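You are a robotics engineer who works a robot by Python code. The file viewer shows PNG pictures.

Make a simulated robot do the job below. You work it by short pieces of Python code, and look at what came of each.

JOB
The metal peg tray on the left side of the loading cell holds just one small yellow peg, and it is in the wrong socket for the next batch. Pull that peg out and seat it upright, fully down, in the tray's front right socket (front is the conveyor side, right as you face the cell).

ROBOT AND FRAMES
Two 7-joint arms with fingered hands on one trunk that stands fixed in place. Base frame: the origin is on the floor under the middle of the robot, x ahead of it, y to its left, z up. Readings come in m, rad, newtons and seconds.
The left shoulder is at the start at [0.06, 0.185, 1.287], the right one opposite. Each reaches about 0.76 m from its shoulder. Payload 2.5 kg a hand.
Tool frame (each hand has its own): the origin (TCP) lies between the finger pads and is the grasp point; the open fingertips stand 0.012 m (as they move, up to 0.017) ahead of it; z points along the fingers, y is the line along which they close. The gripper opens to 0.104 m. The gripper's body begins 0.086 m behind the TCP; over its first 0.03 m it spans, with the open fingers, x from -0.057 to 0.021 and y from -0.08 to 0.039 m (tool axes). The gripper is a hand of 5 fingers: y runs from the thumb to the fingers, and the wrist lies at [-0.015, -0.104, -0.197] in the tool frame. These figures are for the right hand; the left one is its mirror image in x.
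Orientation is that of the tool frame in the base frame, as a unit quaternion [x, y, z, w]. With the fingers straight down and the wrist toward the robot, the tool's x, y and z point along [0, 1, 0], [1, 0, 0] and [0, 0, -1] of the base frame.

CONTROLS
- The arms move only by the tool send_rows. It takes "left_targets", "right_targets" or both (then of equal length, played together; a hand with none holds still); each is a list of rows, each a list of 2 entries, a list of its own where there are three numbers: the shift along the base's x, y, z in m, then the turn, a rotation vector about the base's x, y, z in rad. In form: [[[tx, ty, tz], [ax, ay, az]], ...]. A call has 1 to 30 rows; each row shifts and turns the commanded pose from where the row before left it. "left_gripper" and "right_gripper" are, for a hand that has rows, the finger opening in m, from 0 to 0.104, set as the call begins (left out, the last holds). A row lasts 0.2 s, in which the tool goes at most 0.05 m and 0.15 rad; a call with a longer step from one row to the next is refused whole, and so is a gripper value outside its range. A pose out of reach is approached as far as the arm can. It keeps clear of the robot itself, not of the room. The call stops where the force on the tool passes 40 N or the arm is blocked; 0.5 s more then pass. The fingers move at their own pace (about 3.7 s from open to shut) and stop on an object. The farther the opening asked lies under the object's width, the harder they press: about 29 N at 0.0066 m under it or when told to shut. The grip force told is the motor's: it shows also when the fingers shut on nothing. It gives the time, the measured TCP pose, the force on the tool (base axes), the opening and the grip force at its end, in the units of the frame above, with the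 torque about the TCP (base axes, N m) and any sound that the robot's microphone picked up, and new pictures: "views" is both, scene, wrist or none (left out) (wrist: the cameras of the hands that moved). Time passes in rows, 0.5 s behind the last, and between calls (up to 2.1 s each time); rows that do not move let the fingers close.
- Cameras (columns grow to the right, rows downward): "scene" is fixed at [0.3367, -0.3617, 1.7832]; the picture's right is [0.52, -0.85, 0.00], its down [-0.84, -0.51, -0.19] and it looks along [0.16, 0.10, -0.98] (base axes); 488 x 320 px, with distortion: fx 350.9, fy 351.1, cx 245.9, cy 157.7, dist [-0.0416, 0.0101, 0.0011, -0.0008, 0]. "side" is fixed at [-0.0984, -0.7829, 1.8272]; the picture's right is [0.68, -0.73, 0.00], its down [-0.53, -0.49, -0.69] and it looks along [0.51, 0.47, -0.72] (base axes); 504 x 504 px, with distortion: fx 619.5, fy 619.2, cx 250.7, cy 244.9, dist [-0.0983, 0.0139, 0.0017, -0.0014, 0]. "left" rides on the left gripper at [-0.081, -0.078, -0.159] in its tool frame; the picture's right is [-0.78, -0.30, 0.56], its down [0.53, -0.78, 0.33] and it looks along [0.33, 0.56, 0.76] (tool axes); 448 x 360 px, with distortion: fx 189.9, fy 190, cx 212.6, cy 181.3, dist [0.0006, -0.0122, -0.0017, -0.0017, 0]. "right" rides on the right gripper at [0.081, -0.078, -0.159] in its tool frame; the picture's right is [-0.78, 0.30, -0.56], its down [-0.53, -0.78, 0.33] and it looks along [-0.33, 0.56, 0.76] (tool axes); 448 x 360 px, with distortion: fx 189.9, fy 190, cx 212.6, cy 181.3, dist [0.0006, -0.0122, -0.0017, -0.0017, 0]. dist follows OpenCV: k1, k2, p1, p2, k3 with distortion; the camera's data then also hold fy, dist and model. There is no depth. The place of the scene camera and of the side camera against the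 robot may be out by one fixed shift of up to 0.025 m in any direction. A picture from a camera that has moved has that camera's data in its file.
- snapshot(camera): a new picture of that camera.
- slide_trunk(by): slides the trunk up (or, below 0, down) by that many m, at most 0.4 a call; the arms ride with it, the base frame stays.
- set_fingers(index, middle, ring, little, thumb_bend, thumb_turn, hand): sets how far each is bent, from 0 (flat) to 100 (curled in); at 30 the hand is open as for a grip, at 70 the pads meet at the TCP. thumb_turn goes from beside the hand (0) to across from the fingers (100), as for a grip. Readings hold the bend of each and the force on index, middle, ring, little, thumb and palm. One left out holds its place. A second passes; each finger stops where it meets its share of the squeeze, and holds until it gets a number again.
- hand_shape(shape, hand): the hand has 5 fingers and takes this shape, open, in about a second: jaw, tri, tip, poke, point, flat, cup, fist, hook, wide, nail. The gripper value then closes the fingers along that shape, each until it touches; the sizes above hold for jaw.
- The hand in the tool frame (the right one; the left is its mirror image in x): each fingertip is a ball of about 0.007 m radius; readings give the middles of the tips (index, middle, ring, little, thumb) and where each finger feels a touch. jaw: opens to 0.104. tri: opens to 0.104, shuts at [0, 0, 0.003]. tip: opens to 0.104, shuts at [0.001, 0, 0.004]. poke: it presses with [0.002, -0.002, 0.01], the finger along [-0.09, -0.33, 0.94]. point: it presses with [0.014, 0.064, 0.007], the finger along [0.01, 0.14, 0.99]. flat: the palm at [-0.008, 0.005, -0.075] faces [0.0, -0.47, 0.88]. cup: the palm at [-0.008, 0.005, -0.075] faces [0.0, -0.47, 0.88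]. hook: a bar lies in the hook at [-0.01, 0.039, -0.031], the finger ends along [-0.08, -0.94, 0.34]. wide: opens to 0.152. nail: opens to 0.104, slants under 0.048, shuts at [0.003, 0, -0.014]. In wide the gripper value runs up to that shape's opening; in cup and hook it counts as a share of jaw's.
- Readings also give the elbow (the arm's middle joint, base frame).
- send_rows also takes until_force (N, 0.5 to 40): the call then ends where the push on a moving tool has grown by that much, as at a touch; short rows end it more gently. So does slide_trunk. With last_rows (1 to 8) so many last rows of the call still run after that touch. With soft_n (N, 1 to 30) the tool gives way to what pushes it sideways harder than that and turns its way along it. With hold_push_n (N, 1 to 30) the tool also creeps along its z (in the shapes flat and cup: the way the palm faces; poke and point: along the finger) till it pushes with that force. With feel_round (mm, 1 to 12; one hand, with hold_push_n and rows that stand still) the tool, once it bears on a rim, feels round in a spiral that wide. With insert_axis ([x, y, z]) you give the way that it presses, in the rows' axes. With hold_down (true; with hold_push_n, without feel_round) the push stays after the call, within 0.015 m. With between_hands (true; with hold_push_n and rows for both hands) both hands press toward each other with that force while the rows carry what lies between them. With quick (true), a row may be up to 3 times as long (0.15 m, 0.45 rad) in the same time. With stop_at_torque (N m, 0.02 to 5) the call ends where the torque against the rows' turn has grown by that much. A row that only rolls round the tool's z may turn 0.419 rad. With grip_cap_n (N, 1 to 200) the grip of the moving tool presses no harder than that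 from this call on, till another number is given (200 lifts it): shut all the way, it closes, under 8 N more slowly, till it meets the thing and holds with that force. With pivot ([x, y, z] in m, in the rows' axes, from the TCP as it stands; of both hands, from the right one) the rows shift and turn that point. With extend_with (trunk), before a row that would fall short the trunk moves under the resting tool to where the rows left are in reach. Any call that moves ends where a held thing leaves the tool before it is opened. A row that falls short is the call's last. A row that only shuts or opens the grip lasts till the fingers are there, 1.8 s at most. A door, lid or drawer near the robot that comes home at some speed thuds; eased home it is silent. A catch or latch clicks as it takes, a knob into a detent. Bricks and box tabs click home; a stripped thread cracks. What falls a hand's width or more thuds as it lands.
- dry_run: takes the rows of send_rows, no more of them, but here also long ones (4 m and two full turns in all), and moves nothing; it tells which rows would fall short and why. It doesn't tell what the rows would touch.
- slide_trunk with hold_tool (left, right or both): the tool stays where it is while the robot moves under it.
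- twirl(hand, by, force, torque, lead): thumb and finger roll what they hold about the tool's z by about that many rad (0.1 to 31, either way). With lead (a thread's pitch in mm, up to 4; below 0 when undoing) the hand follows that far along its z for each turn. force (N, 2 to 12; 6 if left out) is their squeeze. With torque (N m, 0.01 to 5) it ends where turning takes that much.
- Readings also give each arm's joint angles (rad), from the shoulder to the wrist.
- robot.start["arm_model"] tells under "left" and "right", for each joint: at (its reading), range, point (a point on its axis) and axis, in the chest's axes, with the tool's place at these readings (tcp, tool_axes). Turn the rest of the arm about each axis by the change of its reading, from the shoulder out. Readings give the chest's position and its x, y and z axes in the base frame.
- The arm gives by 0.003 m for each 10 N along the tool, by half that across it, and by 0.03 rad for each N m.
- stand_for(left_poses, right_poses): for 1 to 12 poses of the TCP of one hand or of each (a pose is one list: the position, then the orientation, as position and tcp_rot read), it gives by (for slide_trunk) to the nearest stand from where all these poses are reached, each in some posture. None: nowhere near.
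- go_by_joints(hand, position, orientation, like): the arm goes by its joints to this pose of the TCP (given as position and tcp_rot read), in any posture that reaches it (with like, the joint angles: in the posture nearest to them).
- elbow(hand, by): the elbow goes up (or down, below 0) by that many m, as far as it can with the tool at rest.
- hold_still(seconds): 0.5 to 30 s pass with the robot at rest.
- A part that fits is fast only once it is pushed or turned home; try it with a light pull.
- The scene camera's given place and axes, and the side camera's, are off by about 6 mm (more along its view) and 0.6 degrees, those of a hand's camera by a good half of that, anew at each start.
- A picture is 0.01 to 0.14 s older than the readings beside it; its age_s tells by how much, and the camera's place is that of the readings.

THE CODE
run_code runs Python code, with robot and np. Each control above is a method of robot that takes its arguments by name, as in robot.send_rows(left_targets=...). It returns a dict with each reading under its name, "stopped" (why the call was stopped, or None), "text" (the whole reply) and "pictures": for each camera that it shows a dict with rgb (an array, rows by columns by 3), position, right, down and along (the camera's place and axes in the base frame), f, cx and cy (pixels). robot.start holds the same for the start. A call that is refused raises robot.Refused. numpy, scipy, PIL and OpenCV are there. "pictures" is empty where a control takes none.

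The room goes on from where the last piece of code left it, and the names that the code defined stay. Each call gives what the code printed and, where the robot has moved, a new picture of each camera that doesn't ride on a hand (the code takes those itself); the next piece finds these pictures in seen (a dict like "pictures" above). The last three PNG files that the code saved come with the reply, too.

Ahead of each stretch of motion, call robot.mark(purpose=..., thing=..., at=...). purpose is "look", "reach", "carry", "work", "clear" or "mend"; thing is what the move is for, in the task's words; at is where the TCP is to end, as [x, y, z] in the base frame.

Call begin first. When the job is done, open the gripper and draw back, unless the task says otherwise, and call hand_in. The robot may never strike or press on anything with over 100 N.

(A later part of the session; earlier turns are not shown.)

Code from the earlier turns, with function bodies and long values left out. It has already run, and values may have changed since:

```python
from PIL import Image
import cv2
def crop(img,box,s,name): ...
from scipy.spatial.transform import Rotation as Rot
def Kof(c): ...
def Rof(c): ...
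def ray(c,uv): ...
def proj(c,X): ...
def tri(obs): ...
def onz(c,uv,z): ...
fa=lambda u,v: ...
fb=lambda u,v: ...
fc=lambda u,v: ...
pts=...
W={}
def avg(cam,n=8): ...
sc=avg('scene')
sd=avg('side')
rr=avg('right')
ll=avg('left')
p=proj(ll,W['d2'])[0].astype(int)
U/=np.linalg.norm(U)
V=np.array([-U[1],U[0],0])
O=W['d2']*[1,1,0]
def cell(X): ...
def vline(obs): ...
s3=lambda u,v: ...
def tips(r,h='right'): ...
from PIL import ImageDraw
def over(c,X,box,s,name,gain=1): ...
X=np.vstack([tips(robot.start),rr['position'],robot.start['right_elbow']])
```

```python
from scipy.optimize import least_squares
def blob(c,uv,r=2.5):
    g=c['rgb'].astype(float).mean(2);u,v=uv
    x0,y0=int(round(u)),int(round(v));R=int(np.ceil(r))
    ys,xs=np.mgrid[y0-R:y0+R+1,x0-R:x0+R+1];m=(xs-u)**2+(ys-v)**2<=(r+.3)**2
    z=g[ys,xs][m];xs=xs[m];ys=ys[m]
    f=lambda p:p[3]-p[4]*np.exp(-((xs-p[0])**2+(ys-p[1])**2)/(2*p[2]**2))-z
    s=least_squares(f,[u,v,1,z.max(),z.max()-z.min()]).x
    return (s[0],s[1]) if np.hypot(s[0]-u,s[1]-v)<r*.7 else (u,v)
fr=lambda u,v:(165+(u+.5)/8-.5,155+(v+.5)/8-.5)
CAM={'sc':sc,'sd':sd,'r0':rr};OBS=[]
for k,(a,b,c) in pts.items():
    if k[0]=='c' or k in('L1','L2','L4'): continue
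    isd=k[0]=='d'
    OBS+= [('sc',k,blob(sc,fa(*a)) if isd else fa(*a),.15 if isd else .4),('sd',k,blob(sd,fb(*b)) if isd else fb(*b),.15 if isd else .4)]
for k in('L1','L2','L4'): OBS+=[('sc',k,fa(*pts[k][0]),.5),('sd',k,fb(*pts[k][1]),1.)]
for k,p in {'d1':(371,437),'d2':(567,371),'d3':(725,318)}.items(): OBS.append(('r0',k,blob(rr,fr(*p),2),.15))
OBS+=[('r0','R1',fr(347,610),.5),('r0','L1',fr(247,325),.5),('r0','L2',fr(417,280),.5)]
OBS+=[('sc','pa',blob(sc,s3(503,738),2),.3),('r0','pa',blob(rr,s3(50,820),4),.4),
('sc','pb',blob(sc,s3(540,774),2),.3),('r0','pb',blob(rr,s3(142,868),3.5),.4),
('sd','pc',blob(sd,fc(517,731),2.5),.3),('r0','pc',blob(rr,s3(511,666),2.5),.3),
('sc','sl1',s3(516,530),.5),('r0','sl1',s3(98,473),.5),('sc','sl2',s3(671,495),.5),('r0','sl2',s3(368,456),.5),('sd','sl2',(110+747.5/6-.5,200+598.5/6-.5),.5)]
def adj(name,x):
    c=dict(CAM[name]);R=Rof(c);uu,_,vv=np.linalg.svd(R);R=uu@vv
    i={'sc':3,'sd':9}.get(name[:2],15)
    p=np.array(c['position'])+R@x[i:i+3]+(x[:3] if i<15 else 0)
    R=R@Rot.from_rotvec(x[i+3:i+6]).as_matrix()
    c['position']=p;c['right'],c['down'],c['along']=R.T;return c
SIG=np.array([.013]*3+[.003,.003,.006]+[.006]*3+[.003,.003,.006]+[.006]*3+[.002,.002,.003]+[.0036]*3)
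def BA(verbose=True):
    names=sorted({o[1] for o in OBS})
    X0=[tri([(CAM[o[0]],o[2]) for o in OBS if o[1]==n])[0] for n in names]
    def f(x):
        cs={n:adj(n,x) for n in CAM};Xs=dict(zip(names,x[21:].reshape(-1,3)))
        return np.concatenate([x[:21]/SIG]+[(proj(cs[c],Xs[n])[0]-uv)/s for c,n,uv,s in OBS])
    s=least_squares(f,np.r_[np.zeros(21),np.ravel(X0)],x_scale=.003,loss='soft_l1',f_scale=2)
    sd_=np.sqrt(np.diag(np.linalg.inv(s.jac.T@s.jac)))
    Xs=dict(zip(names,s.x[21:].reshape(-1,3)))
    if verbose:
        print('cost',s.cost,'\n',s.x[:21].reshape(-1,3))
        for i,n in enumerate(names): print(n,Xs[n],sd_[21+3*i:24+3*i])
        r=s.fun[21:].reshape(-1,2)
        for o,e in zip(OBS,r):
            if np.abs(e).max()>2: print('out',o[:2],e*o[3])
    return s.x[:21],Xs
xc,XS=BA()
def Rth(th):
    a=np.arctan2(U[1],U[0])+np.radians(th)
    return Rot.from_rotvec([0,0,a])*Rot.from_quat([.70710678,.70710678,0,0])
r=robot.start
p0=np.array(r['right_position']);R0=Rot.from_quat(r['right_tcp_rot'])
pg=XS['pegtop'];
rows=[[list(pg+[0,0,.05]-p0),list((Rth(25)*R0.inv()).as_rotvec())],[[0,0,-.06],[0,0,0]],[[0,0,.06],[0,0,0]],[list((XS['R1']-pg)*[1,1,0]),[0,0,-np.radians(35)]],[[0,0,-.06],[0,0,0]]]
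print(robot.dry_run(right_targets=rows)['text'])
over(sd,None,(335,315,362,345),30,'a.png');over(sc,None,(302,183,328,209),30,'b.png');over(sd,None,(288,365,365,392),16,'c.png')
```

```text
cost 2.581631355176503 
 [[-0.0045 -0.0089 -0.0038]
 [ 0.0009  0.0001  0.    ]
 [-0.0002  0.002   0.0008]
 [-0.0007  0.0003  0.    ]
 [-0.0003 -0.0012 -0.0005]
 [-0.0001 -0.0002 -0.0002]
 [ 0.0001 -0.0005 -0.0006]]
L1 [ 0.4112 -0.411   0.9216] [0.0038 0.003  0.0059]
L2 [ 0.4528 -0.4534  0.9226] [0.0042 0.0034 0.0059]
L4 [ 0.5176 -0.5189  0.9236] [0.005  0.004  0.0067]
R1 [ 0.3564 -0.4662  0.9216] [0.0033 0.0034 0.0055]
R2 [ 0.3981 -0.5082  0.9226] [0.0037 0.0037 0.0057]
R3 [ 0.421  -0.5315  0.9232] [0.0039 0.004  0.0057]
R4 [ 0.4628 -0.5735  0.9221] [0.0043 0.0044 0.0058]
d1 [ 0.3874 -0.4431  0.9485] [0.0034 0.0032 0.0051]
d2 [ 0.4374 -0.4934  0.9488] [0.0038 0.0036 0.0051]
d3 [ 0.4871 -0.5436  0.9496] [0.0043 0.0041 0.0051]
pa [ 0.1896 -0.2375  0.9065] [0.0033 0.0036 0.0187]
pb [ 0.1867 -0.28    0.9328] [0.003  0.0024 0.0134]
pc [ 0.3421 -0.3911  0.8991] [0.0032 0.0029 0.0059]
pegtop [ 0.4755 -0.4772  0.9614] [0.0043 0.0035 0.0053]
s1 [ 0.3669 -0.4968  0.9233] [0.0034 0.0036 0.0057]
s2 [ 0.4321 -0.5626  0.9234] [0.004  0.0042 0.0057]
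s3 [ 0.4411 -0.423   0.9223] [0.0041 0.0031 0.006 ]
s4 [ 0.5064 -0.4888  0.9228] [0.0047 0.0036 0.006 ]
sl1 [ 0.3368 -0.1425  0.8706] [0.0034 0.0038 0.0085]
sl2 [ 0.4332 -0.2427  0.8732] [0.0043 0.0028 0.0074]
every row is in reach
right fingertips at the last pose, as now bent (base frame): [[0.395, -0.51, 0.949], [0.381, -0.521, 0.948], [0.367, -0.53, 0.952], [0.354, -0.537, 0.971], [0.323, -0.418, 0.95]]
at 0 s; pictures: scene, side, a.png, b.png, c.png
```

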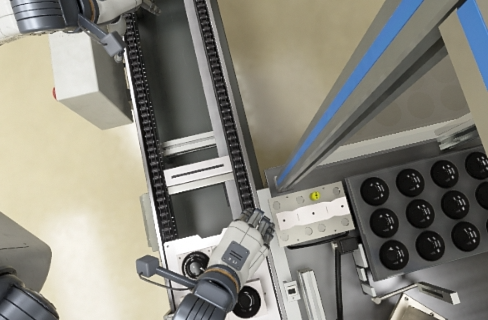

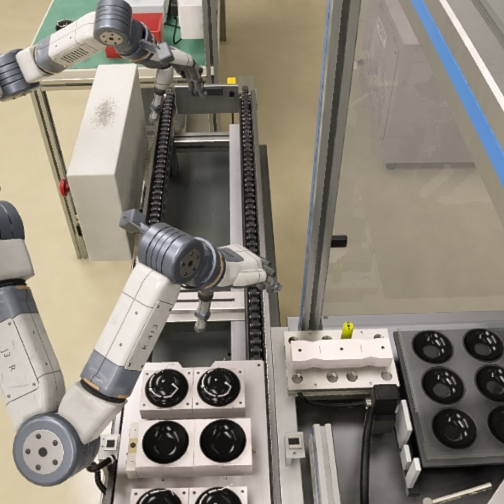

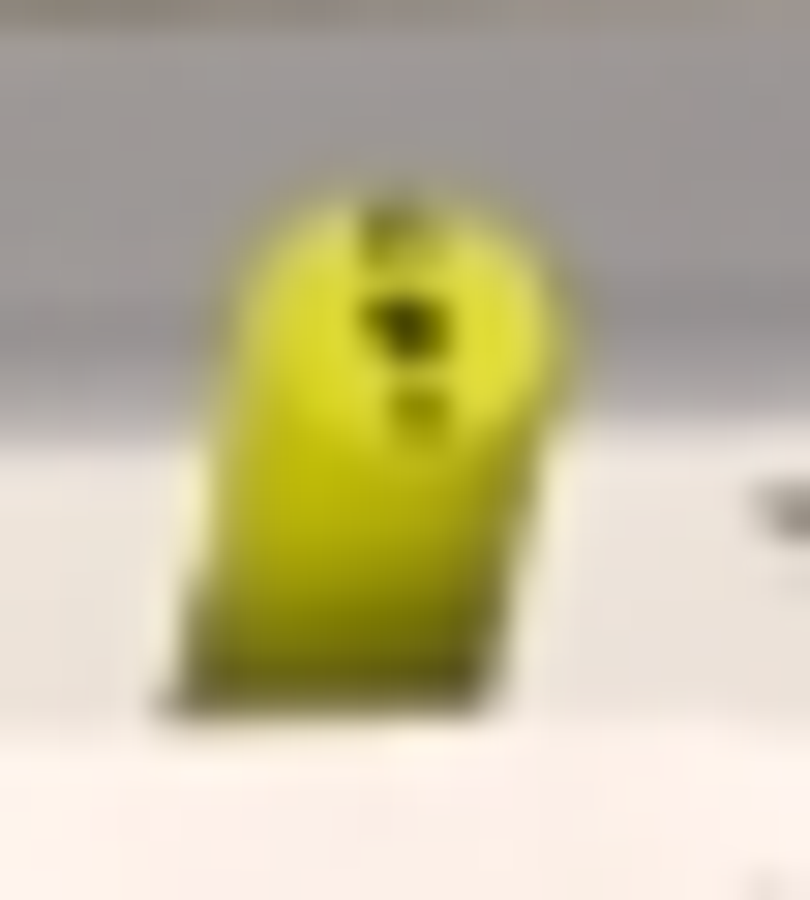

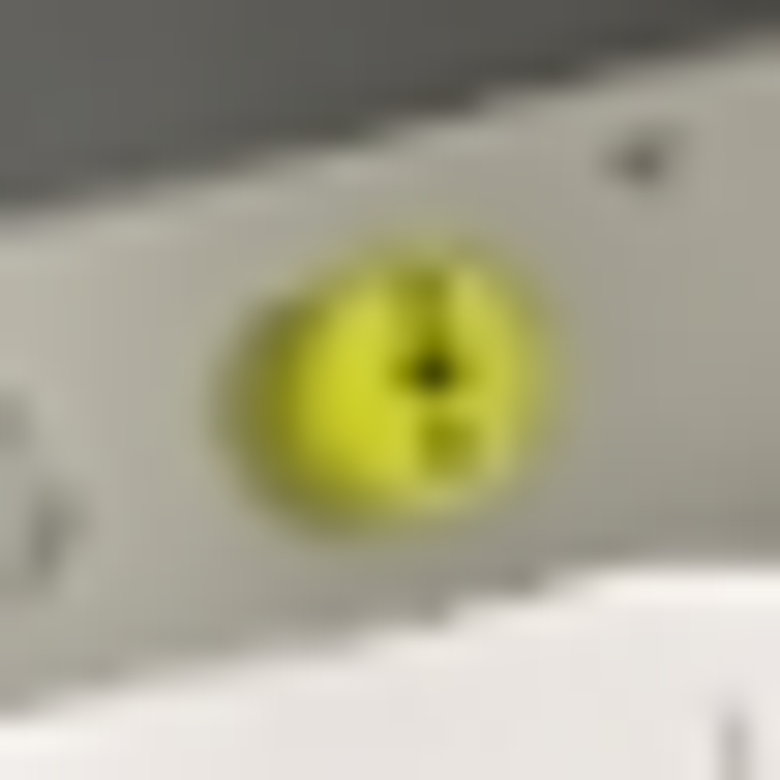

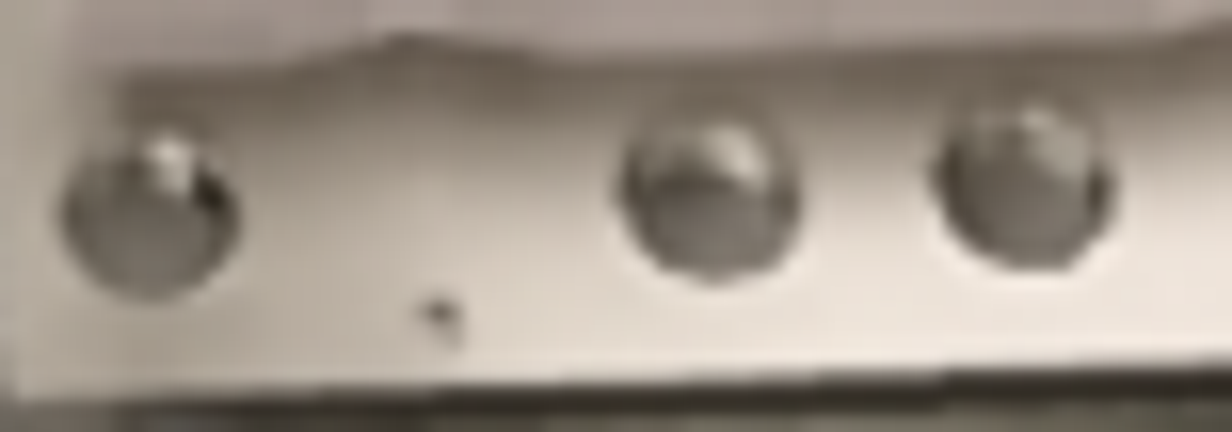

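```python
O=XS['d2']*[1,1,0]
def world(c): return O+c[0]*U+c[1]*V+[0,0,c[2]]
cmd_p=p0.copy();cmd_R=R0
def show(r):
    print('stopped',r['stopped'])
    R=Rot.from_quat(r['right_tcp_rot'])
    print('pos',r['right_position'],'cell',cell(r['right_position']),'cmd-meas',cmd_p-r['right_position'],'rot err',(R*cmd_R.inv()).as_rotvec())
    for k in ['ft_force','moment','grip_width','grip_force','bend','finger forces','fingertips','joint angles']: print(k,r['right_'+k])
    print([l for l in r['text'].split('\n') if not l.startswith(('left_','chest','trunk travel')) and not any(l.startswith('right_'+k) for k in ['position','tcp_rot','ft_force','moment','grip_','bend','finger forces','fingertips','joint'])])
def mkrows(p,R,n):
    t=np.linspace(0,1,n+1);s=np.diff(t*t*(3-2*t))
    dp=np.array(p)-cmd_p;dr=(R*cmd_R.inv()).as_rotvec()
    return [[(dp*k).tolist(),(dr*k).tolist()] for k in s]
def go(p,R,n,**kw):
    global cmd_p,cmd_R,r
    r=robot.send_rows(right_targets=mkrows(p,R,n),**kw)
    cmd_p=np.array(p);cmd_R=R
    show(r);return r
robot.mark(purpose='reach',thing='yellow peg',at=(pg+[0,0,-.004]).tolist())
r=robot.hand_shape(shape='tri',hand='right');show(r)
go(world([-.06,.008,1.03]),Rth(27),11,right_gripper=.05)
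r1=avg('right');CAM['r1']=r1;rd1=r
over(r1,np.vstack([tips(r)]+list(XS.values())),(130,110,320,290),6,'a.png',1.3)
```

```text
stopped None
pos [0.2998, -0.3713, 1.0977] cell [-0.1836 -0.0115  1.0977] cmd-meas [0.0001 0.     0.    ] rot err [0. 0. 0.]
ft_force [0.1, -0.4, 0.5]
moment [0.02, 0.02, 0.02]
grip_width 0.1021
grip_force 0.0
bend [31.0, 30.0, 92.0, 92.0, 30.0, 97.0]
finger forces [0.0, 0.0, 0.0, 0.0, 0.0, 0.1]
fingertips [[0.0091, 0.0585, 0.0034], [-0.01, 0.0602, 0.0044], [-0.0254, -0.0088, -0.05], [-0.037, -0.0084, -0.0564], [0.0002, -0.0586, 0.0022]]
joint angles [-0.545, 0.866, 1.038, 2.344, 1.234, -1.576, 0.133]
['clock: 0.9', 'right_shape: tri', 'right_elbow: [-0.0157, -0.4019, 1.144]']
stopped None
pos [0.4006, -0.4454, 1.0306] cell [-0.06    0.0077  1.0306] cmd-meas [ 0.0002  0.0002 -0.0006] rot err [0.     0.     0.0005]
ft_force [0.0, -0.6, 0.3]
moment [0.01, 0.0, -0.02]
grip_width 0.0493
grip_force 0.0
bend [51.0, 51.0, 95.0, 96.0, 50.0, 100.0]
finger forces [0.0, 0.0, 0.0, 0.0, 0.0, 0.1]
fingertips [[0.0089, 0.0318, 0.0041], [-0.0097, 0.0317, 0.0038], [-0.0253, -0.0074, -0.0544], [-0.0367, -0.0079, -0.0617], [0.0001, -0.0338, 0.0029]]
joint angles [-0.298, 1.096, 0.468, 1.885, 0.92, -1.229, 0.41]
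['clock: 3.4', 'right_shape: tri', 'right_elbow: [0.0427, -0.4269, 1.1702]', "right joints allow a turn about the tool's z of: [2.967, -2.094]"]
right 4.78115252423223 [0. 0. 0.]
at 3 s; pictures: scene, side, a.png
```

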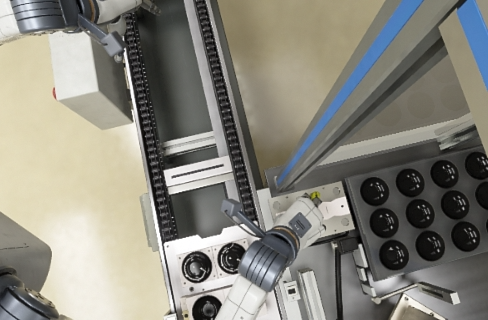

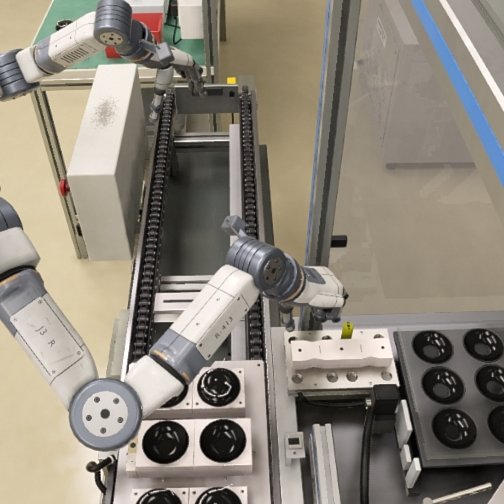

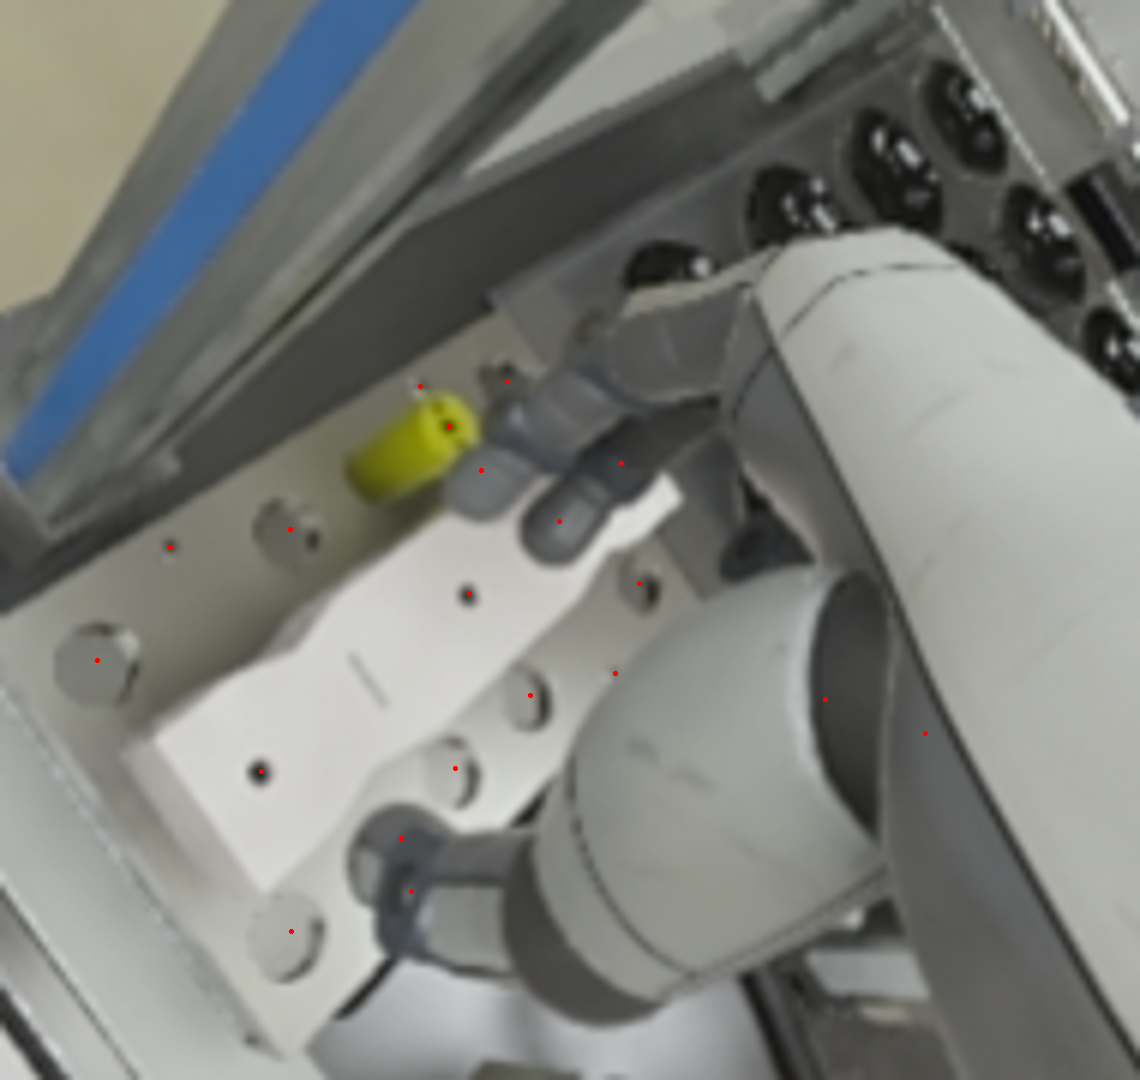

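```python
def F(box,s): return lambda u,v:(box[0]+(u+.5)/s-.5,box[1]+(v+.5)/s-.5)
f1=F((130,110),6)
OBS+=[('r1','d1',blob(r1,f1(259,772),3),.15),('r1','d2',blob(r1,f1(468,595),3),.15),('r1','pegtop',blob(r1,f1(449,427),1.8),.3),('r1','s3',blob(r1,f1(170,546),2),.4),
('r1','R1',f1(286,936),.5),('r1','L1',f1(97,664),.5),('r1','L2',f1(287,534),.5),('r1','R3',f1(526,698),.7)]
xc,XS=BA()
a_sc,a_sd=adj('sc',xc),adj('sd',xc)
fs=F((125,195),6);fd=F((110,200),6)
def tool0(X): return R0.inv().apply(X-p0)
for n,a,b in [('cube',(135,425),(137,125)),('cable',(100,466),(87,103))]:
    X,e=tri([(a_sc,fs(*a)),(a_sd,fd(*b))]);print(n,tool0(X),e)
zc=tri([(a_sc,fs(135,425)),(a_sd,fd(137,125))])[0][2]
out=[tool0(onz(a_sc,fs(*p),z)) for p,z in [((135,360),zc),((198,380),zc),((203,440),zc),((200,425),zc),((430,515),zc),((470,460),1.23),((660,150),1.17),((130,495),zc),((68,390),zc)]]
print(np.array(out))
for th in (20,25,27,30,35):
    t=np.radians(th);o=np.array(out)
    uu=-o[:,0]*np.sin(t)+o[:,1]*np.cos(t)+.0155;vv=o[:,0]*np.cos(t)+o[:,1]*np.sin(t)+.0387
    d=np.hypot(np.maximum(0,np.maximum(-.058-uu,uu+.023)),np.maximum(0,.0777-vv));print(th,d)
a1=adj('r1',xc)
zb=XS['d2'][2]
for p in [(157,738),(265,892),(255,662),(300,645),(335,595),(440,516)]: print(cell(onz(a1,f1(*p),zb)))
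print(cell(XS['pegtop']),cell(XS['R1']))
over(seen['side'],None,(215,205,365,345),7,'a.png')
```

```text
cost 4.915388315943617 
 [[-0.0032 -0.008  -0.0051]
 [ 0.0009  0.0002  0.0002]
 [-0.0003  0.0017 -0.    ]
 [-0.0007  0.0002  0.0004]
 [ 0.0005 -0.0012  0.0001]
 [ 0.0001 -0.0011  0.0008]
 [ 0.0014 -0.0016 -0.0007]]
L1 [ 0.4118 -0.4102  0.9225] [0.0017 0.0017 0.004 ]
L2 [ 0.4534 -0.4522  0.9228] [0.0019 0.0017 0.004 ]
L4 [ 0.5185 -0.5177  0.9238] [0.0025 0.0018 0.0052]
R1 [ 0.3573 -0.4649  0.9219] [0.0014 0.0015 0.0034]
R2 [ 0.3992 -0.507   0.9228] [0.0017 0.0015 0.0039]
R3 [ 0.4222 -0.5302  0.9228] [0.0016 0.0014 0.0036]
R4 [ 0.4639 -0.5722  0.9221] [0.0019 0.0015 0.004 ]
d1 [ 0.3885 -0.4421  0.9488] [0.0014 0.0015 0.0032]
d2 [ 0.4384 -0.4923  0.949 ] [0.0015 0.0014 0.0033]
d3 [ 0.4882 -0.5424  0.9496] [0.0017 0.0014 0.0035]
pa [ 0.191  -0.2372  0.9071] [0.0025 0.0033 0.0163]
pb [ 0.1883 -0.2796  0.9345] [0.002  0.0022 0.0112]
pc [ 0.3432 -0.3901  0.8999] [0.0016 0.0017 0.0036]
pegtop [ 0.4767 -0.4761  0.9617] [0.0017 0.0015 0.0033]
s1 [ 0.3681 -0.4956  0.9236] [0.0016 0.0015 0.0038]
s2 [ 0.4332 -0.5613  0.9235] [0.0018 0.0015 0.004 ]
s3 [ 0.4424 -0.4221  0.9231] [0.0017 0.0017 0.0037]
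s4 [ 0.5073 -0.4877  0.923 ] [0.0022 0.0016 0.0041]
sl1 [ 0.3378 -0.1423  0.8713] [0.0023 0.0035 0.0064]
sl2 [ 0.434  -0.2422  0.8742] [0.0023 0.0026 0.0046]
cube [ 0.0878 -0.0862 -0.1718] [np.float64(0.0004712715857598656), np.float64(0.0004712715857598293)]
cable [ 0.0883 -0.0957 -0.1843] [np.float64(0.0007085526125616486), np.float64(0.000708552612561762)]
[[ 0.0965 -0.0743 -0.1718]
 [ 0.0813 -0.0703 -0.1718]
 [ 0.0728 -0.0809 -0.1718]
 [ 0.0752 -0.0785 -0.1718]
 [ 0.0186 -0.0673 -0.1718]
 [ 0.0186 -0.0587 -0.1323]
 [ 0.0203  0.031  -0.0723]
 [ 0.0804 -0.1002 -0.1718]
 [ 0.106  -0.0882 -0.1718]]
20 [0.0293 0.0204 0.0274 0.026  0.0445 0.0416 0.0614 0.0481 0.0457]
25 [0.0346 0.0246 0.0315 0.0297 0.0506 0.047  0.0585 0.0519 0.0513]
27 [0.0365 0.026  0.0335 0.0315 0.053  0.0491 0.0573 0.0538 0.0533]
30 [0.0391 0.0283 0.0369 0.0347 0.0565 0.0523 0.0555 0.0569 0.0559]
35 [0.0428 0.0332 0.0431 0.0407 0.0624 0.0575 0.0524 0.0626 0.0597]
[-0.0844  0.0211  0.949 ]
[-0.0844 -0.0185  0.949 ]
[-0.0574  0.0212  0.949 ]
[-0.0462  0.018   0.949 ]
[-0.0315  0.0222  0.949 ]
[0.0067 0.022  0.949 ]
[0.0154 0.0401 0.9617] [-0.0767 -0.0367  0.9219]
at 3 s; pictures: a.png
```

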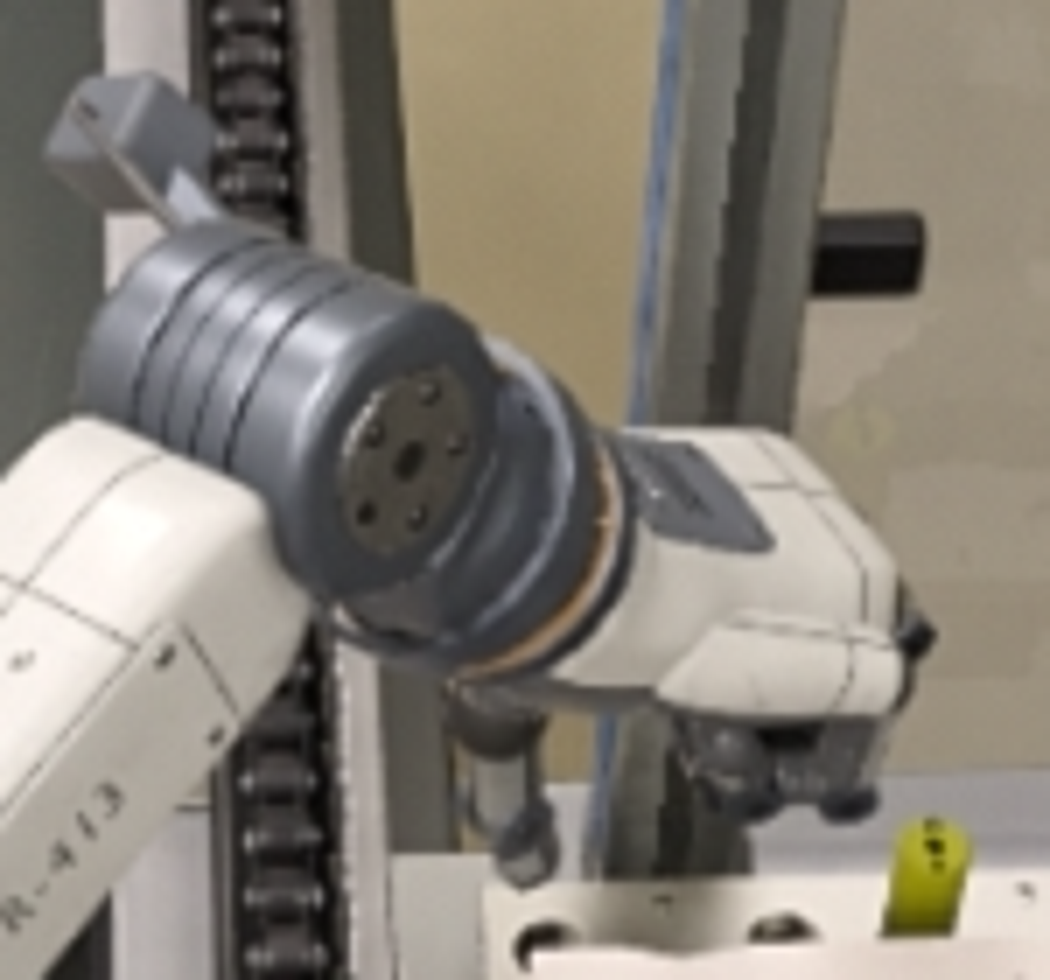

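```python
pg=XS['pegtop'].copy()
go(pg+[0,0,.026]-.001*V,Rth(21),10,right_gripper=.036)
r2=avg('right',12);CAM['r2']=r2;rd2=r
over(adj('r2',xc),np.vstack([tips(r)]+list(XS.values())),(130,150,310,320),6,'a.png',1.3)
CAM['sd2']=avg('side',2);CAM['sc2']=avg('scene',2)
over(adj('sd2',xc),tips(r),(270,240,410,400),6,'b.png')
over(adj('sc2',xc),None,(230,140,370,280),6,'c.png')
```

```text
stopped None
pos [0.4774, -0.4774, 0.988] cell [0.0168 0.0396 0.988 ] cmd-meas [-0.0015  0.0006 -0.0003] rot err [-0.0028  0.0006  0.0059]
ft_force [-0.3, 0.4, 0.1]
moment [-0.04, 0.02, -0.01]
grip_width 0.0356
grip_force 0.1
bend [56.0, 56.0, 95.0, 96.0, 56.0, 100.0]
finger forces [0.0, 0.0, 0.1, 0.0, 0.1, 0.0]
fingertips [[0.0085, 0.0249, 0.0039], [-0.0088, 0.0254, 0.0035], [-0.0253, -0.0074, -0.0544], [-0.0362, -0.0077, -0.0621], [-0.0002, -0.0261, 0.0035]]
joint angles [0.283, 1.047, -0.106, 1.454, 0.796, -1.101, 0.412]
['clock: 5.7', 'right_shape: tri', 'right_elbow: [0.1184, -0.418, 1.1622]', "right joints allow a turn about the tool's z of: [1.745, -1.222]"]
right 4.506901375461185 [0. 0. 0.]
side 0.42326664462081126 [0. 0. 0.]
scene 0.40966103142076504 [0. 0. 0.]
at 6 s; pictures: scene, side, a.png, b.png, c.png
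```

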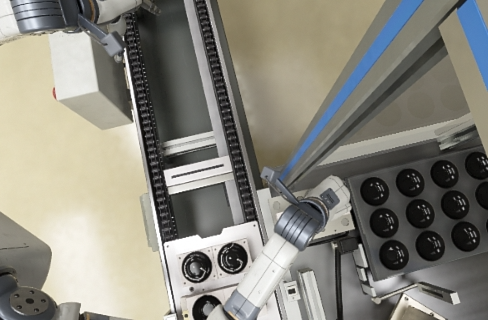

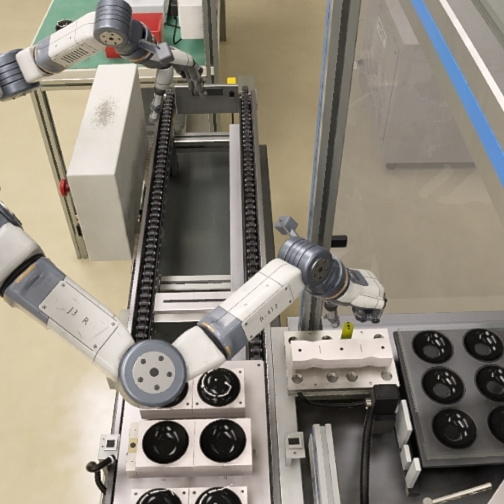

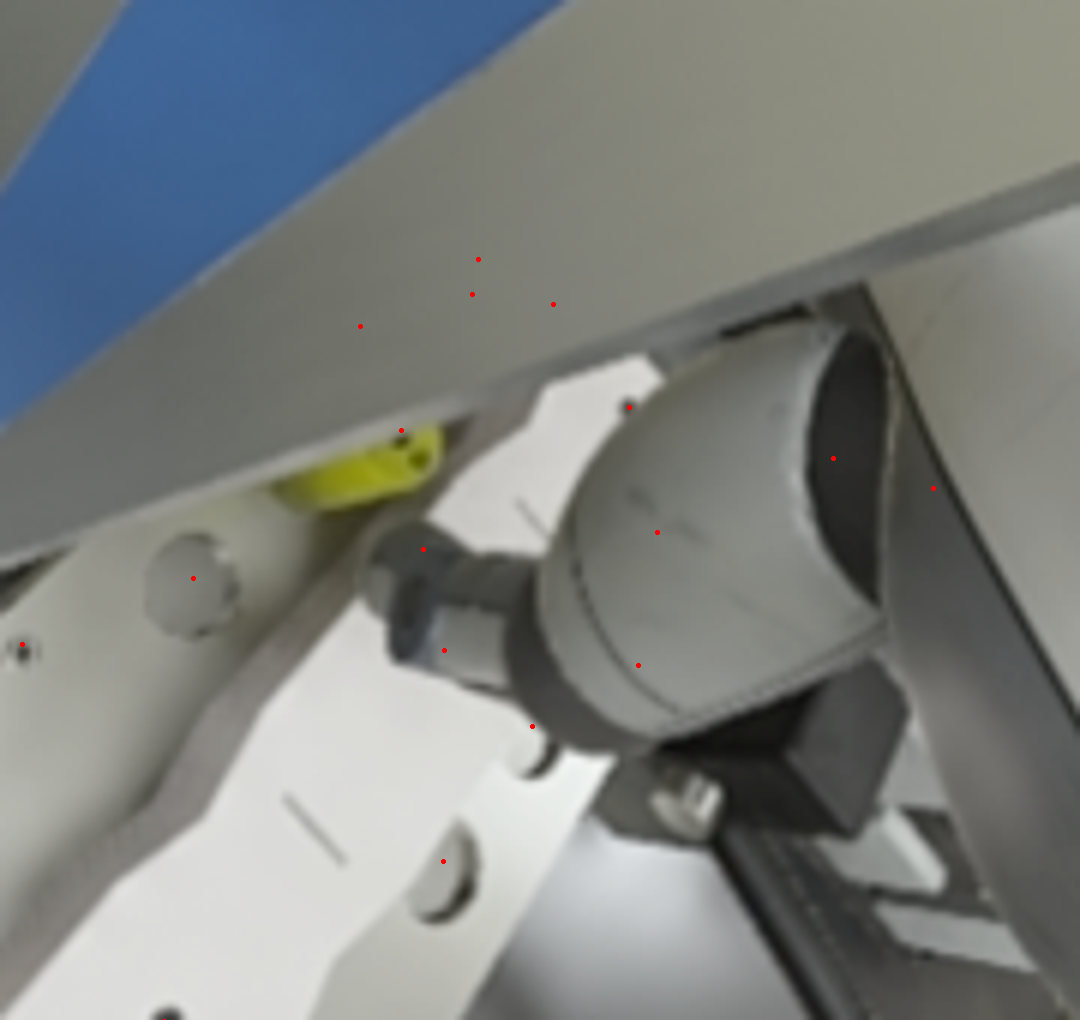

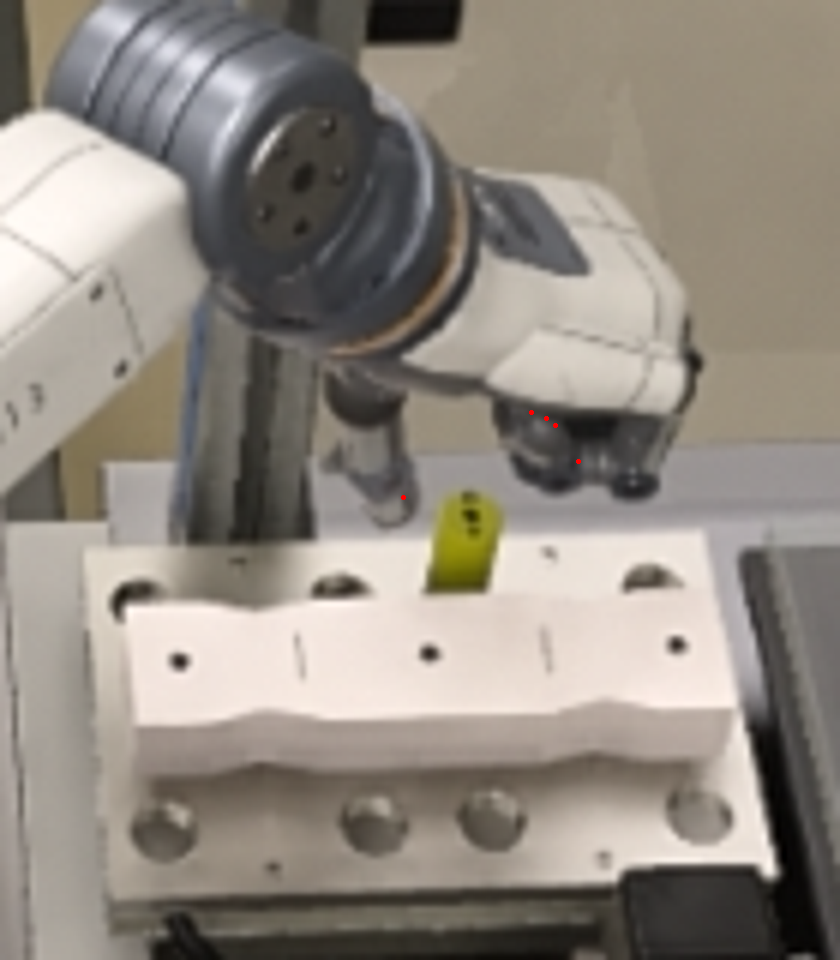

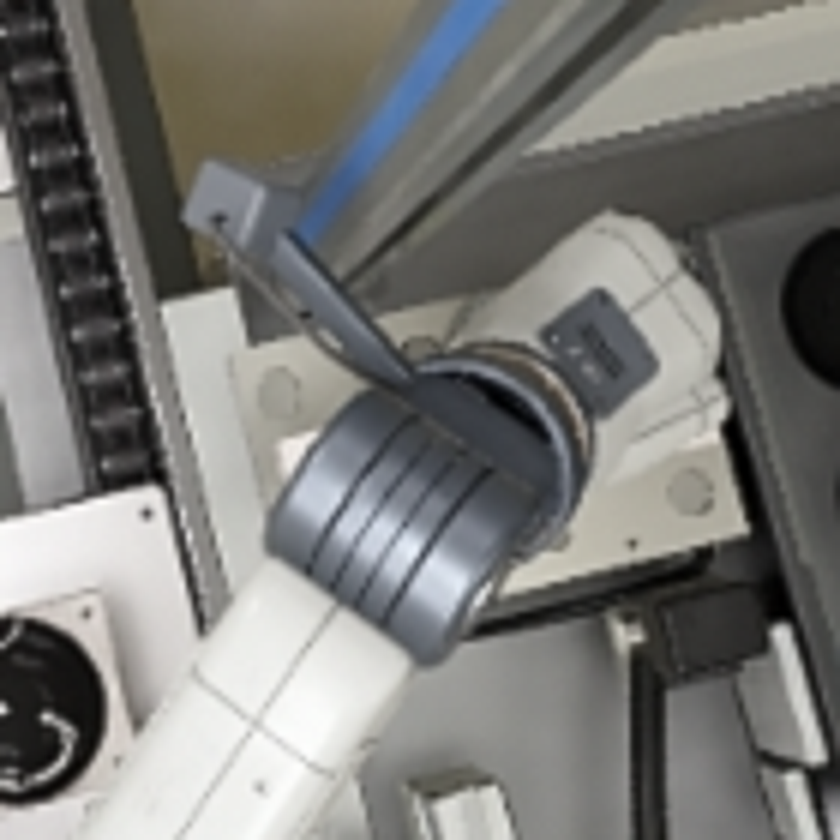

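```python
f2=F((130,150),6)
sd2=CAM.pop('sd2');sc2=CAM.pop('sc2')
def camtool(c,rd):
    R=Rot.from_quat(rd['right_tcp_rot']);return R.inv().apply(c['position']-np.array(rd['right_position'])),(R.inv()*Rot.from_matrix(Rof(c)))
for c,rd in[(rr,robot.start),(r1,rd1),(r2,rd2)]:
    a,b=camtool(c,rd);print(a,b.as_rotvec())
ct_p,ct_R=camtool(rr,robot.start)
def toolfromcam(c):
    R=Rot.from_matrix(Rof(c))*ct_R.inv();return c['position']-R.apply(ct_p),R
print(toolfromcam(r2)[0],cmd_p,(toolfromcam(r2)[1]*cmd_R.inv()).as_rotvec())
OBS+=[('r2','d1',blob(r2,f2(166,1022),4),.2),('r2','d3',blob(r2,f2(628,408),1.8),.4),('r2','pegtop',blob(r2,f2(402,440),1.8),.4),('r2','s3',blob(r2,f2(22,651),2),.5),('r2','L2',f2(192,586),.5)]
xc,XS=BA()
over(adj('r2',xc),np.vstack([tips(r)]+list(XS.values())),(90,190,260,360),6,'a.png',1.3)
```

```text
[ 0.0815 -0.0784 -0.1598] [-0.6726  0.6729  2.5098]
[ 0.0806 -0.0777 -0.1595] [-0.6741  0.6707  2.5093]
[ 0.0805 -0.0796 -0.1588] [-0.6742  0.6703  2.5075]
[ 0.4757 -0.4781  0.987 ] [ 0.4759 -0.4768  0.9877] [-0.0043  0.0029  0.0074]
cost 10.110463761850443 
 [[-0.0012 -0.0089 -0.0105]
 [ 0.0011  0.0008 -0.0002]
 [-0.0022  0.0014  0.0007]
 [-0.0006 -0.0001  0.003 ]
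 [ 0.0022 -0.0022 -0.0011]
 [ 0.0013 -0.0007  0.0019]
 [ 0.0007  0.0007 -0.0009]]
L1 [ 0.4112 -0.4117  0.9252] [0.0016 0.0016 0.0035]
L2 [ 0.4518 -0.453   0.9262] [0.0015 0.0016 0.0032]
L4 [ 0.5165 -0.5181  0.9271] [0.0022 0.0018 0.0046]
R1 [ 0.3572 -0.4659  0.9245] [0.0014 0.0015 0.0029]
R2 [ 0.3985 -0.5076  0.9257] [0.0016 0.0015 0.0033]
R3 [ 0.4213 -0.5305  0.9257] [0.0015 0.0015 0.0031]
R4 [ 0.4625 -0.5722  0.9253] [0.0017 0.0015 0.0034]
d1 [ 0.3881 -0.4433  0.9512] [0.0014 0.0014 0.0027]
d2 [ 0.4374 -0.493   0.9516] [0.0014 0.0014 0.0028]
d3 [ 0.4866 -0.5426  0.9525] [0.0014 0.0014 0.0028]
pa [ 0.192  -0.2397  0.9081] [0.0022 0.0028 0.0153]
pb [ 0.1891 -0.2818  0.9338] [0.0018 0.0017 0.0107]
pc [ 0.3431 -0.3918  0.9025] [0.0016 0.0016 0.003 ]
pegtop [ 0.4744 -0.4767  0.9647] [0.0015 0.0015 0.0029]
s1 [ 0.3678 -0.4964  0.9263] [0.0016 0.0015 0.0033]
s2 [ 0.4322 -0.5614  0.9265] [0.0016 0.0015 0.0034]
s3 [ 0.4411 -0.4236  0.9263] [0.0015 0.0015 0.003 ]
s4 [ 0.5055 -0.4884  0.9262] [0.0018 0.0016 0.0035]
sl1 [ 0.3378 -0.1461  0.8742] [0.0022 0.0028 0.0061]
sl2 [ 0.433  -0.2452  0.8775] [0.0021 0.0021 0.0039]
out ('r2', 'pegtop') [ 0.1054 -0.8619]
at 6 s; pictures: a.png
```

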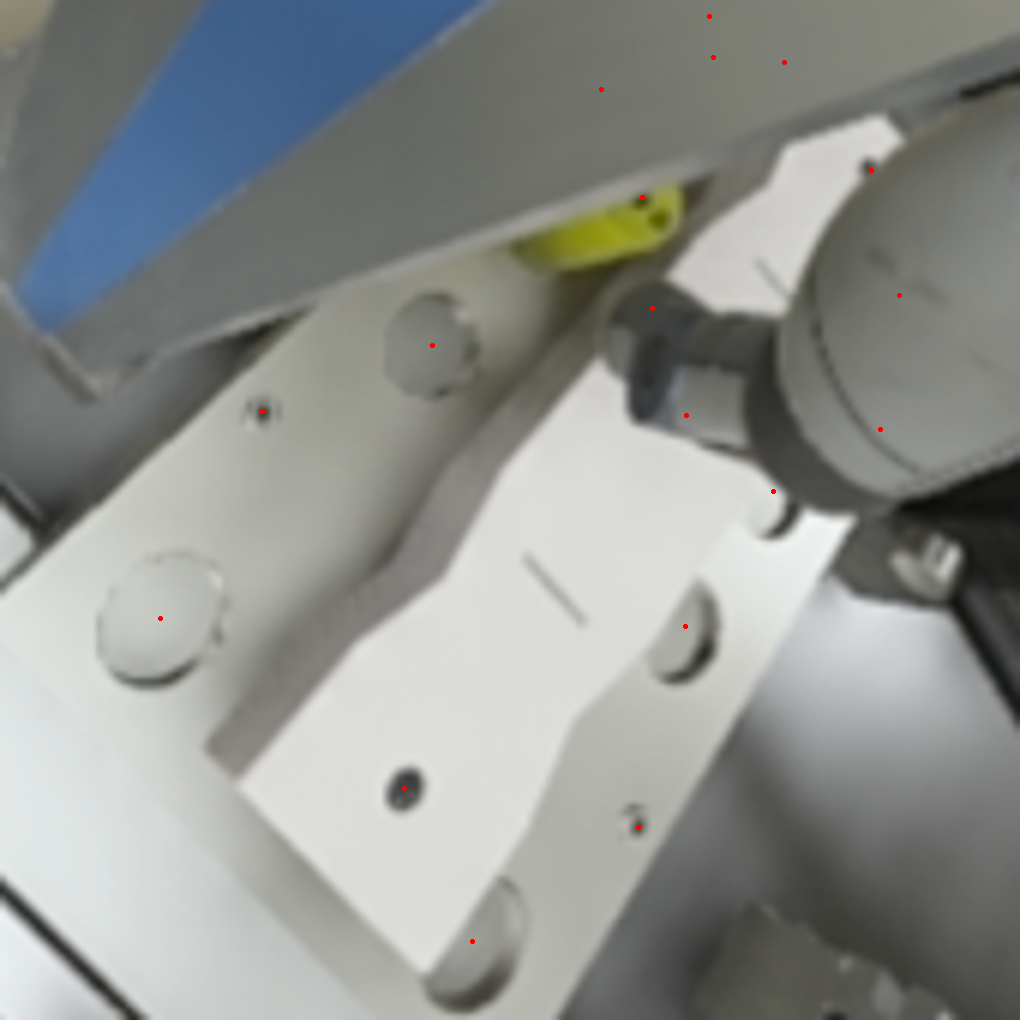

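```python
G=np.array([.4750,-.4766,.9588])
robot.mark(purpose='reach',thing='yellow peg',at=G.tolist())
go(G,Rth(21),7,until_force=4)
if r['stopped'] is None:
    r3=avg('right',10);rd3=r;sd3=avg('side',2)
    Z=[[0,0,0],[0,0,0]]
    r=robot.send_rows(right_targets=[Z]*6,right_gripper=0.0,grip_cap_n=14);show(r)
    r4=avg('right',10);rd4=r;sd4=avg('side',2)
    CAM['r3']=r3;CAM['r4']=r4
    over(adj('r3',xc),tips(rd3),(150,160,270,280),7,'a.png',1.3)
    over(adj('r4',xc),tips(r),(150,160,270,280),7,'b.png',1.3)
    over(sd4,None,(310,285,390,365),11,'c.png')
```

```text
stopped None
pos [0.4744, -0.4765, 0.9591] cell [0.0141 0.0382 0.9591] cmd-meas [ 0.0006 -0.0001 -0.0003] rot err [-0.0044 -0.0005  0.0059]
ft_force [0.7, 0.7, 0.3]
moment [-0.03, 0.02, 0.0]
grip_width 0.0356
grip_force 0.0
bend [56.0, 56.0, 95.0, 96.0, 56.0, 100.0]
finger forces [0.0, 0.0, 0.0, 0.0, 0.0, 0.0]
fingertips [[0.0085, 0.0249, 0.0039], [-0.0088, 0.0254, 0.0035], [-0.0253, -0.0074, -0.0544], [-0.0362, -0.0077, -0.0621], [-0.0002, -0.0261, 0.0035]]
joint angles [0.25, 1.009, -0.12, 1.412, 0.764, -1.031, 0.405]
['clock: 7.5', 'right_shape: tri', 'right_elbow: [0.1139, -0.4092, 1.1492]', "right joints allow a turn about the tool's z of: [1.745, -1.047]"]
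right 6.375160081447093 [0. 0. 0.]
side 0.42457889791719156 [0. 0. 0.]
stopped None
pos [0.4747, -0.4764, 0.9594] cell [0.0142 0.0384 0.9594] cmd-meas [ 0.0003 -0.0002 -0.0006] rot err [-0.0017 -0.0011  0.0059]
ft_force [0.1, -0.1, -0.4]
moment [-0.02, -0.04, -0.02]
grip_width 0.0112
grip_force 13.0
bend [66.0, 67.0, 100.0, 100.0, 65.0, 100.0]
finger forces [7.7, 5.5, 0.0, 0.1, 11.2, 0.0]
fingertips [[0.0087, 0.012, 0.0046], [-0.009, 0.0108, 0.0032], [-0.0256, -0.0054, -0.0651], [-0.0374, -0.0059, -0.0707], [0.0001, -0.0123, 0.0027]]
joint angles [0.25, 1.009, -0.12, 1.414, 0.764, -1.031, 0.407]
['clock: 10.6', 'right_mean force: [0.25, -0.03, 0.18]', 'right_shape: tri', 'right_touch: [[0.0064, 0.0075, 0.0033], [-0.0059, 0.0077, 0.0045], -, -, [0.0, -0.008, 0.002]]', 'right_elbow: [0.1139, -0.4092, 1.1492]', "right joints allow a turn about the tool's z of: [1.745, -1.047]"]
right 4.9431507075528005 [0. 0. 0.]
side 0.42488596518854455 [0. 0. 0.]
at 11 s; pictures: scene, side, a.png, b.png, c.png
```

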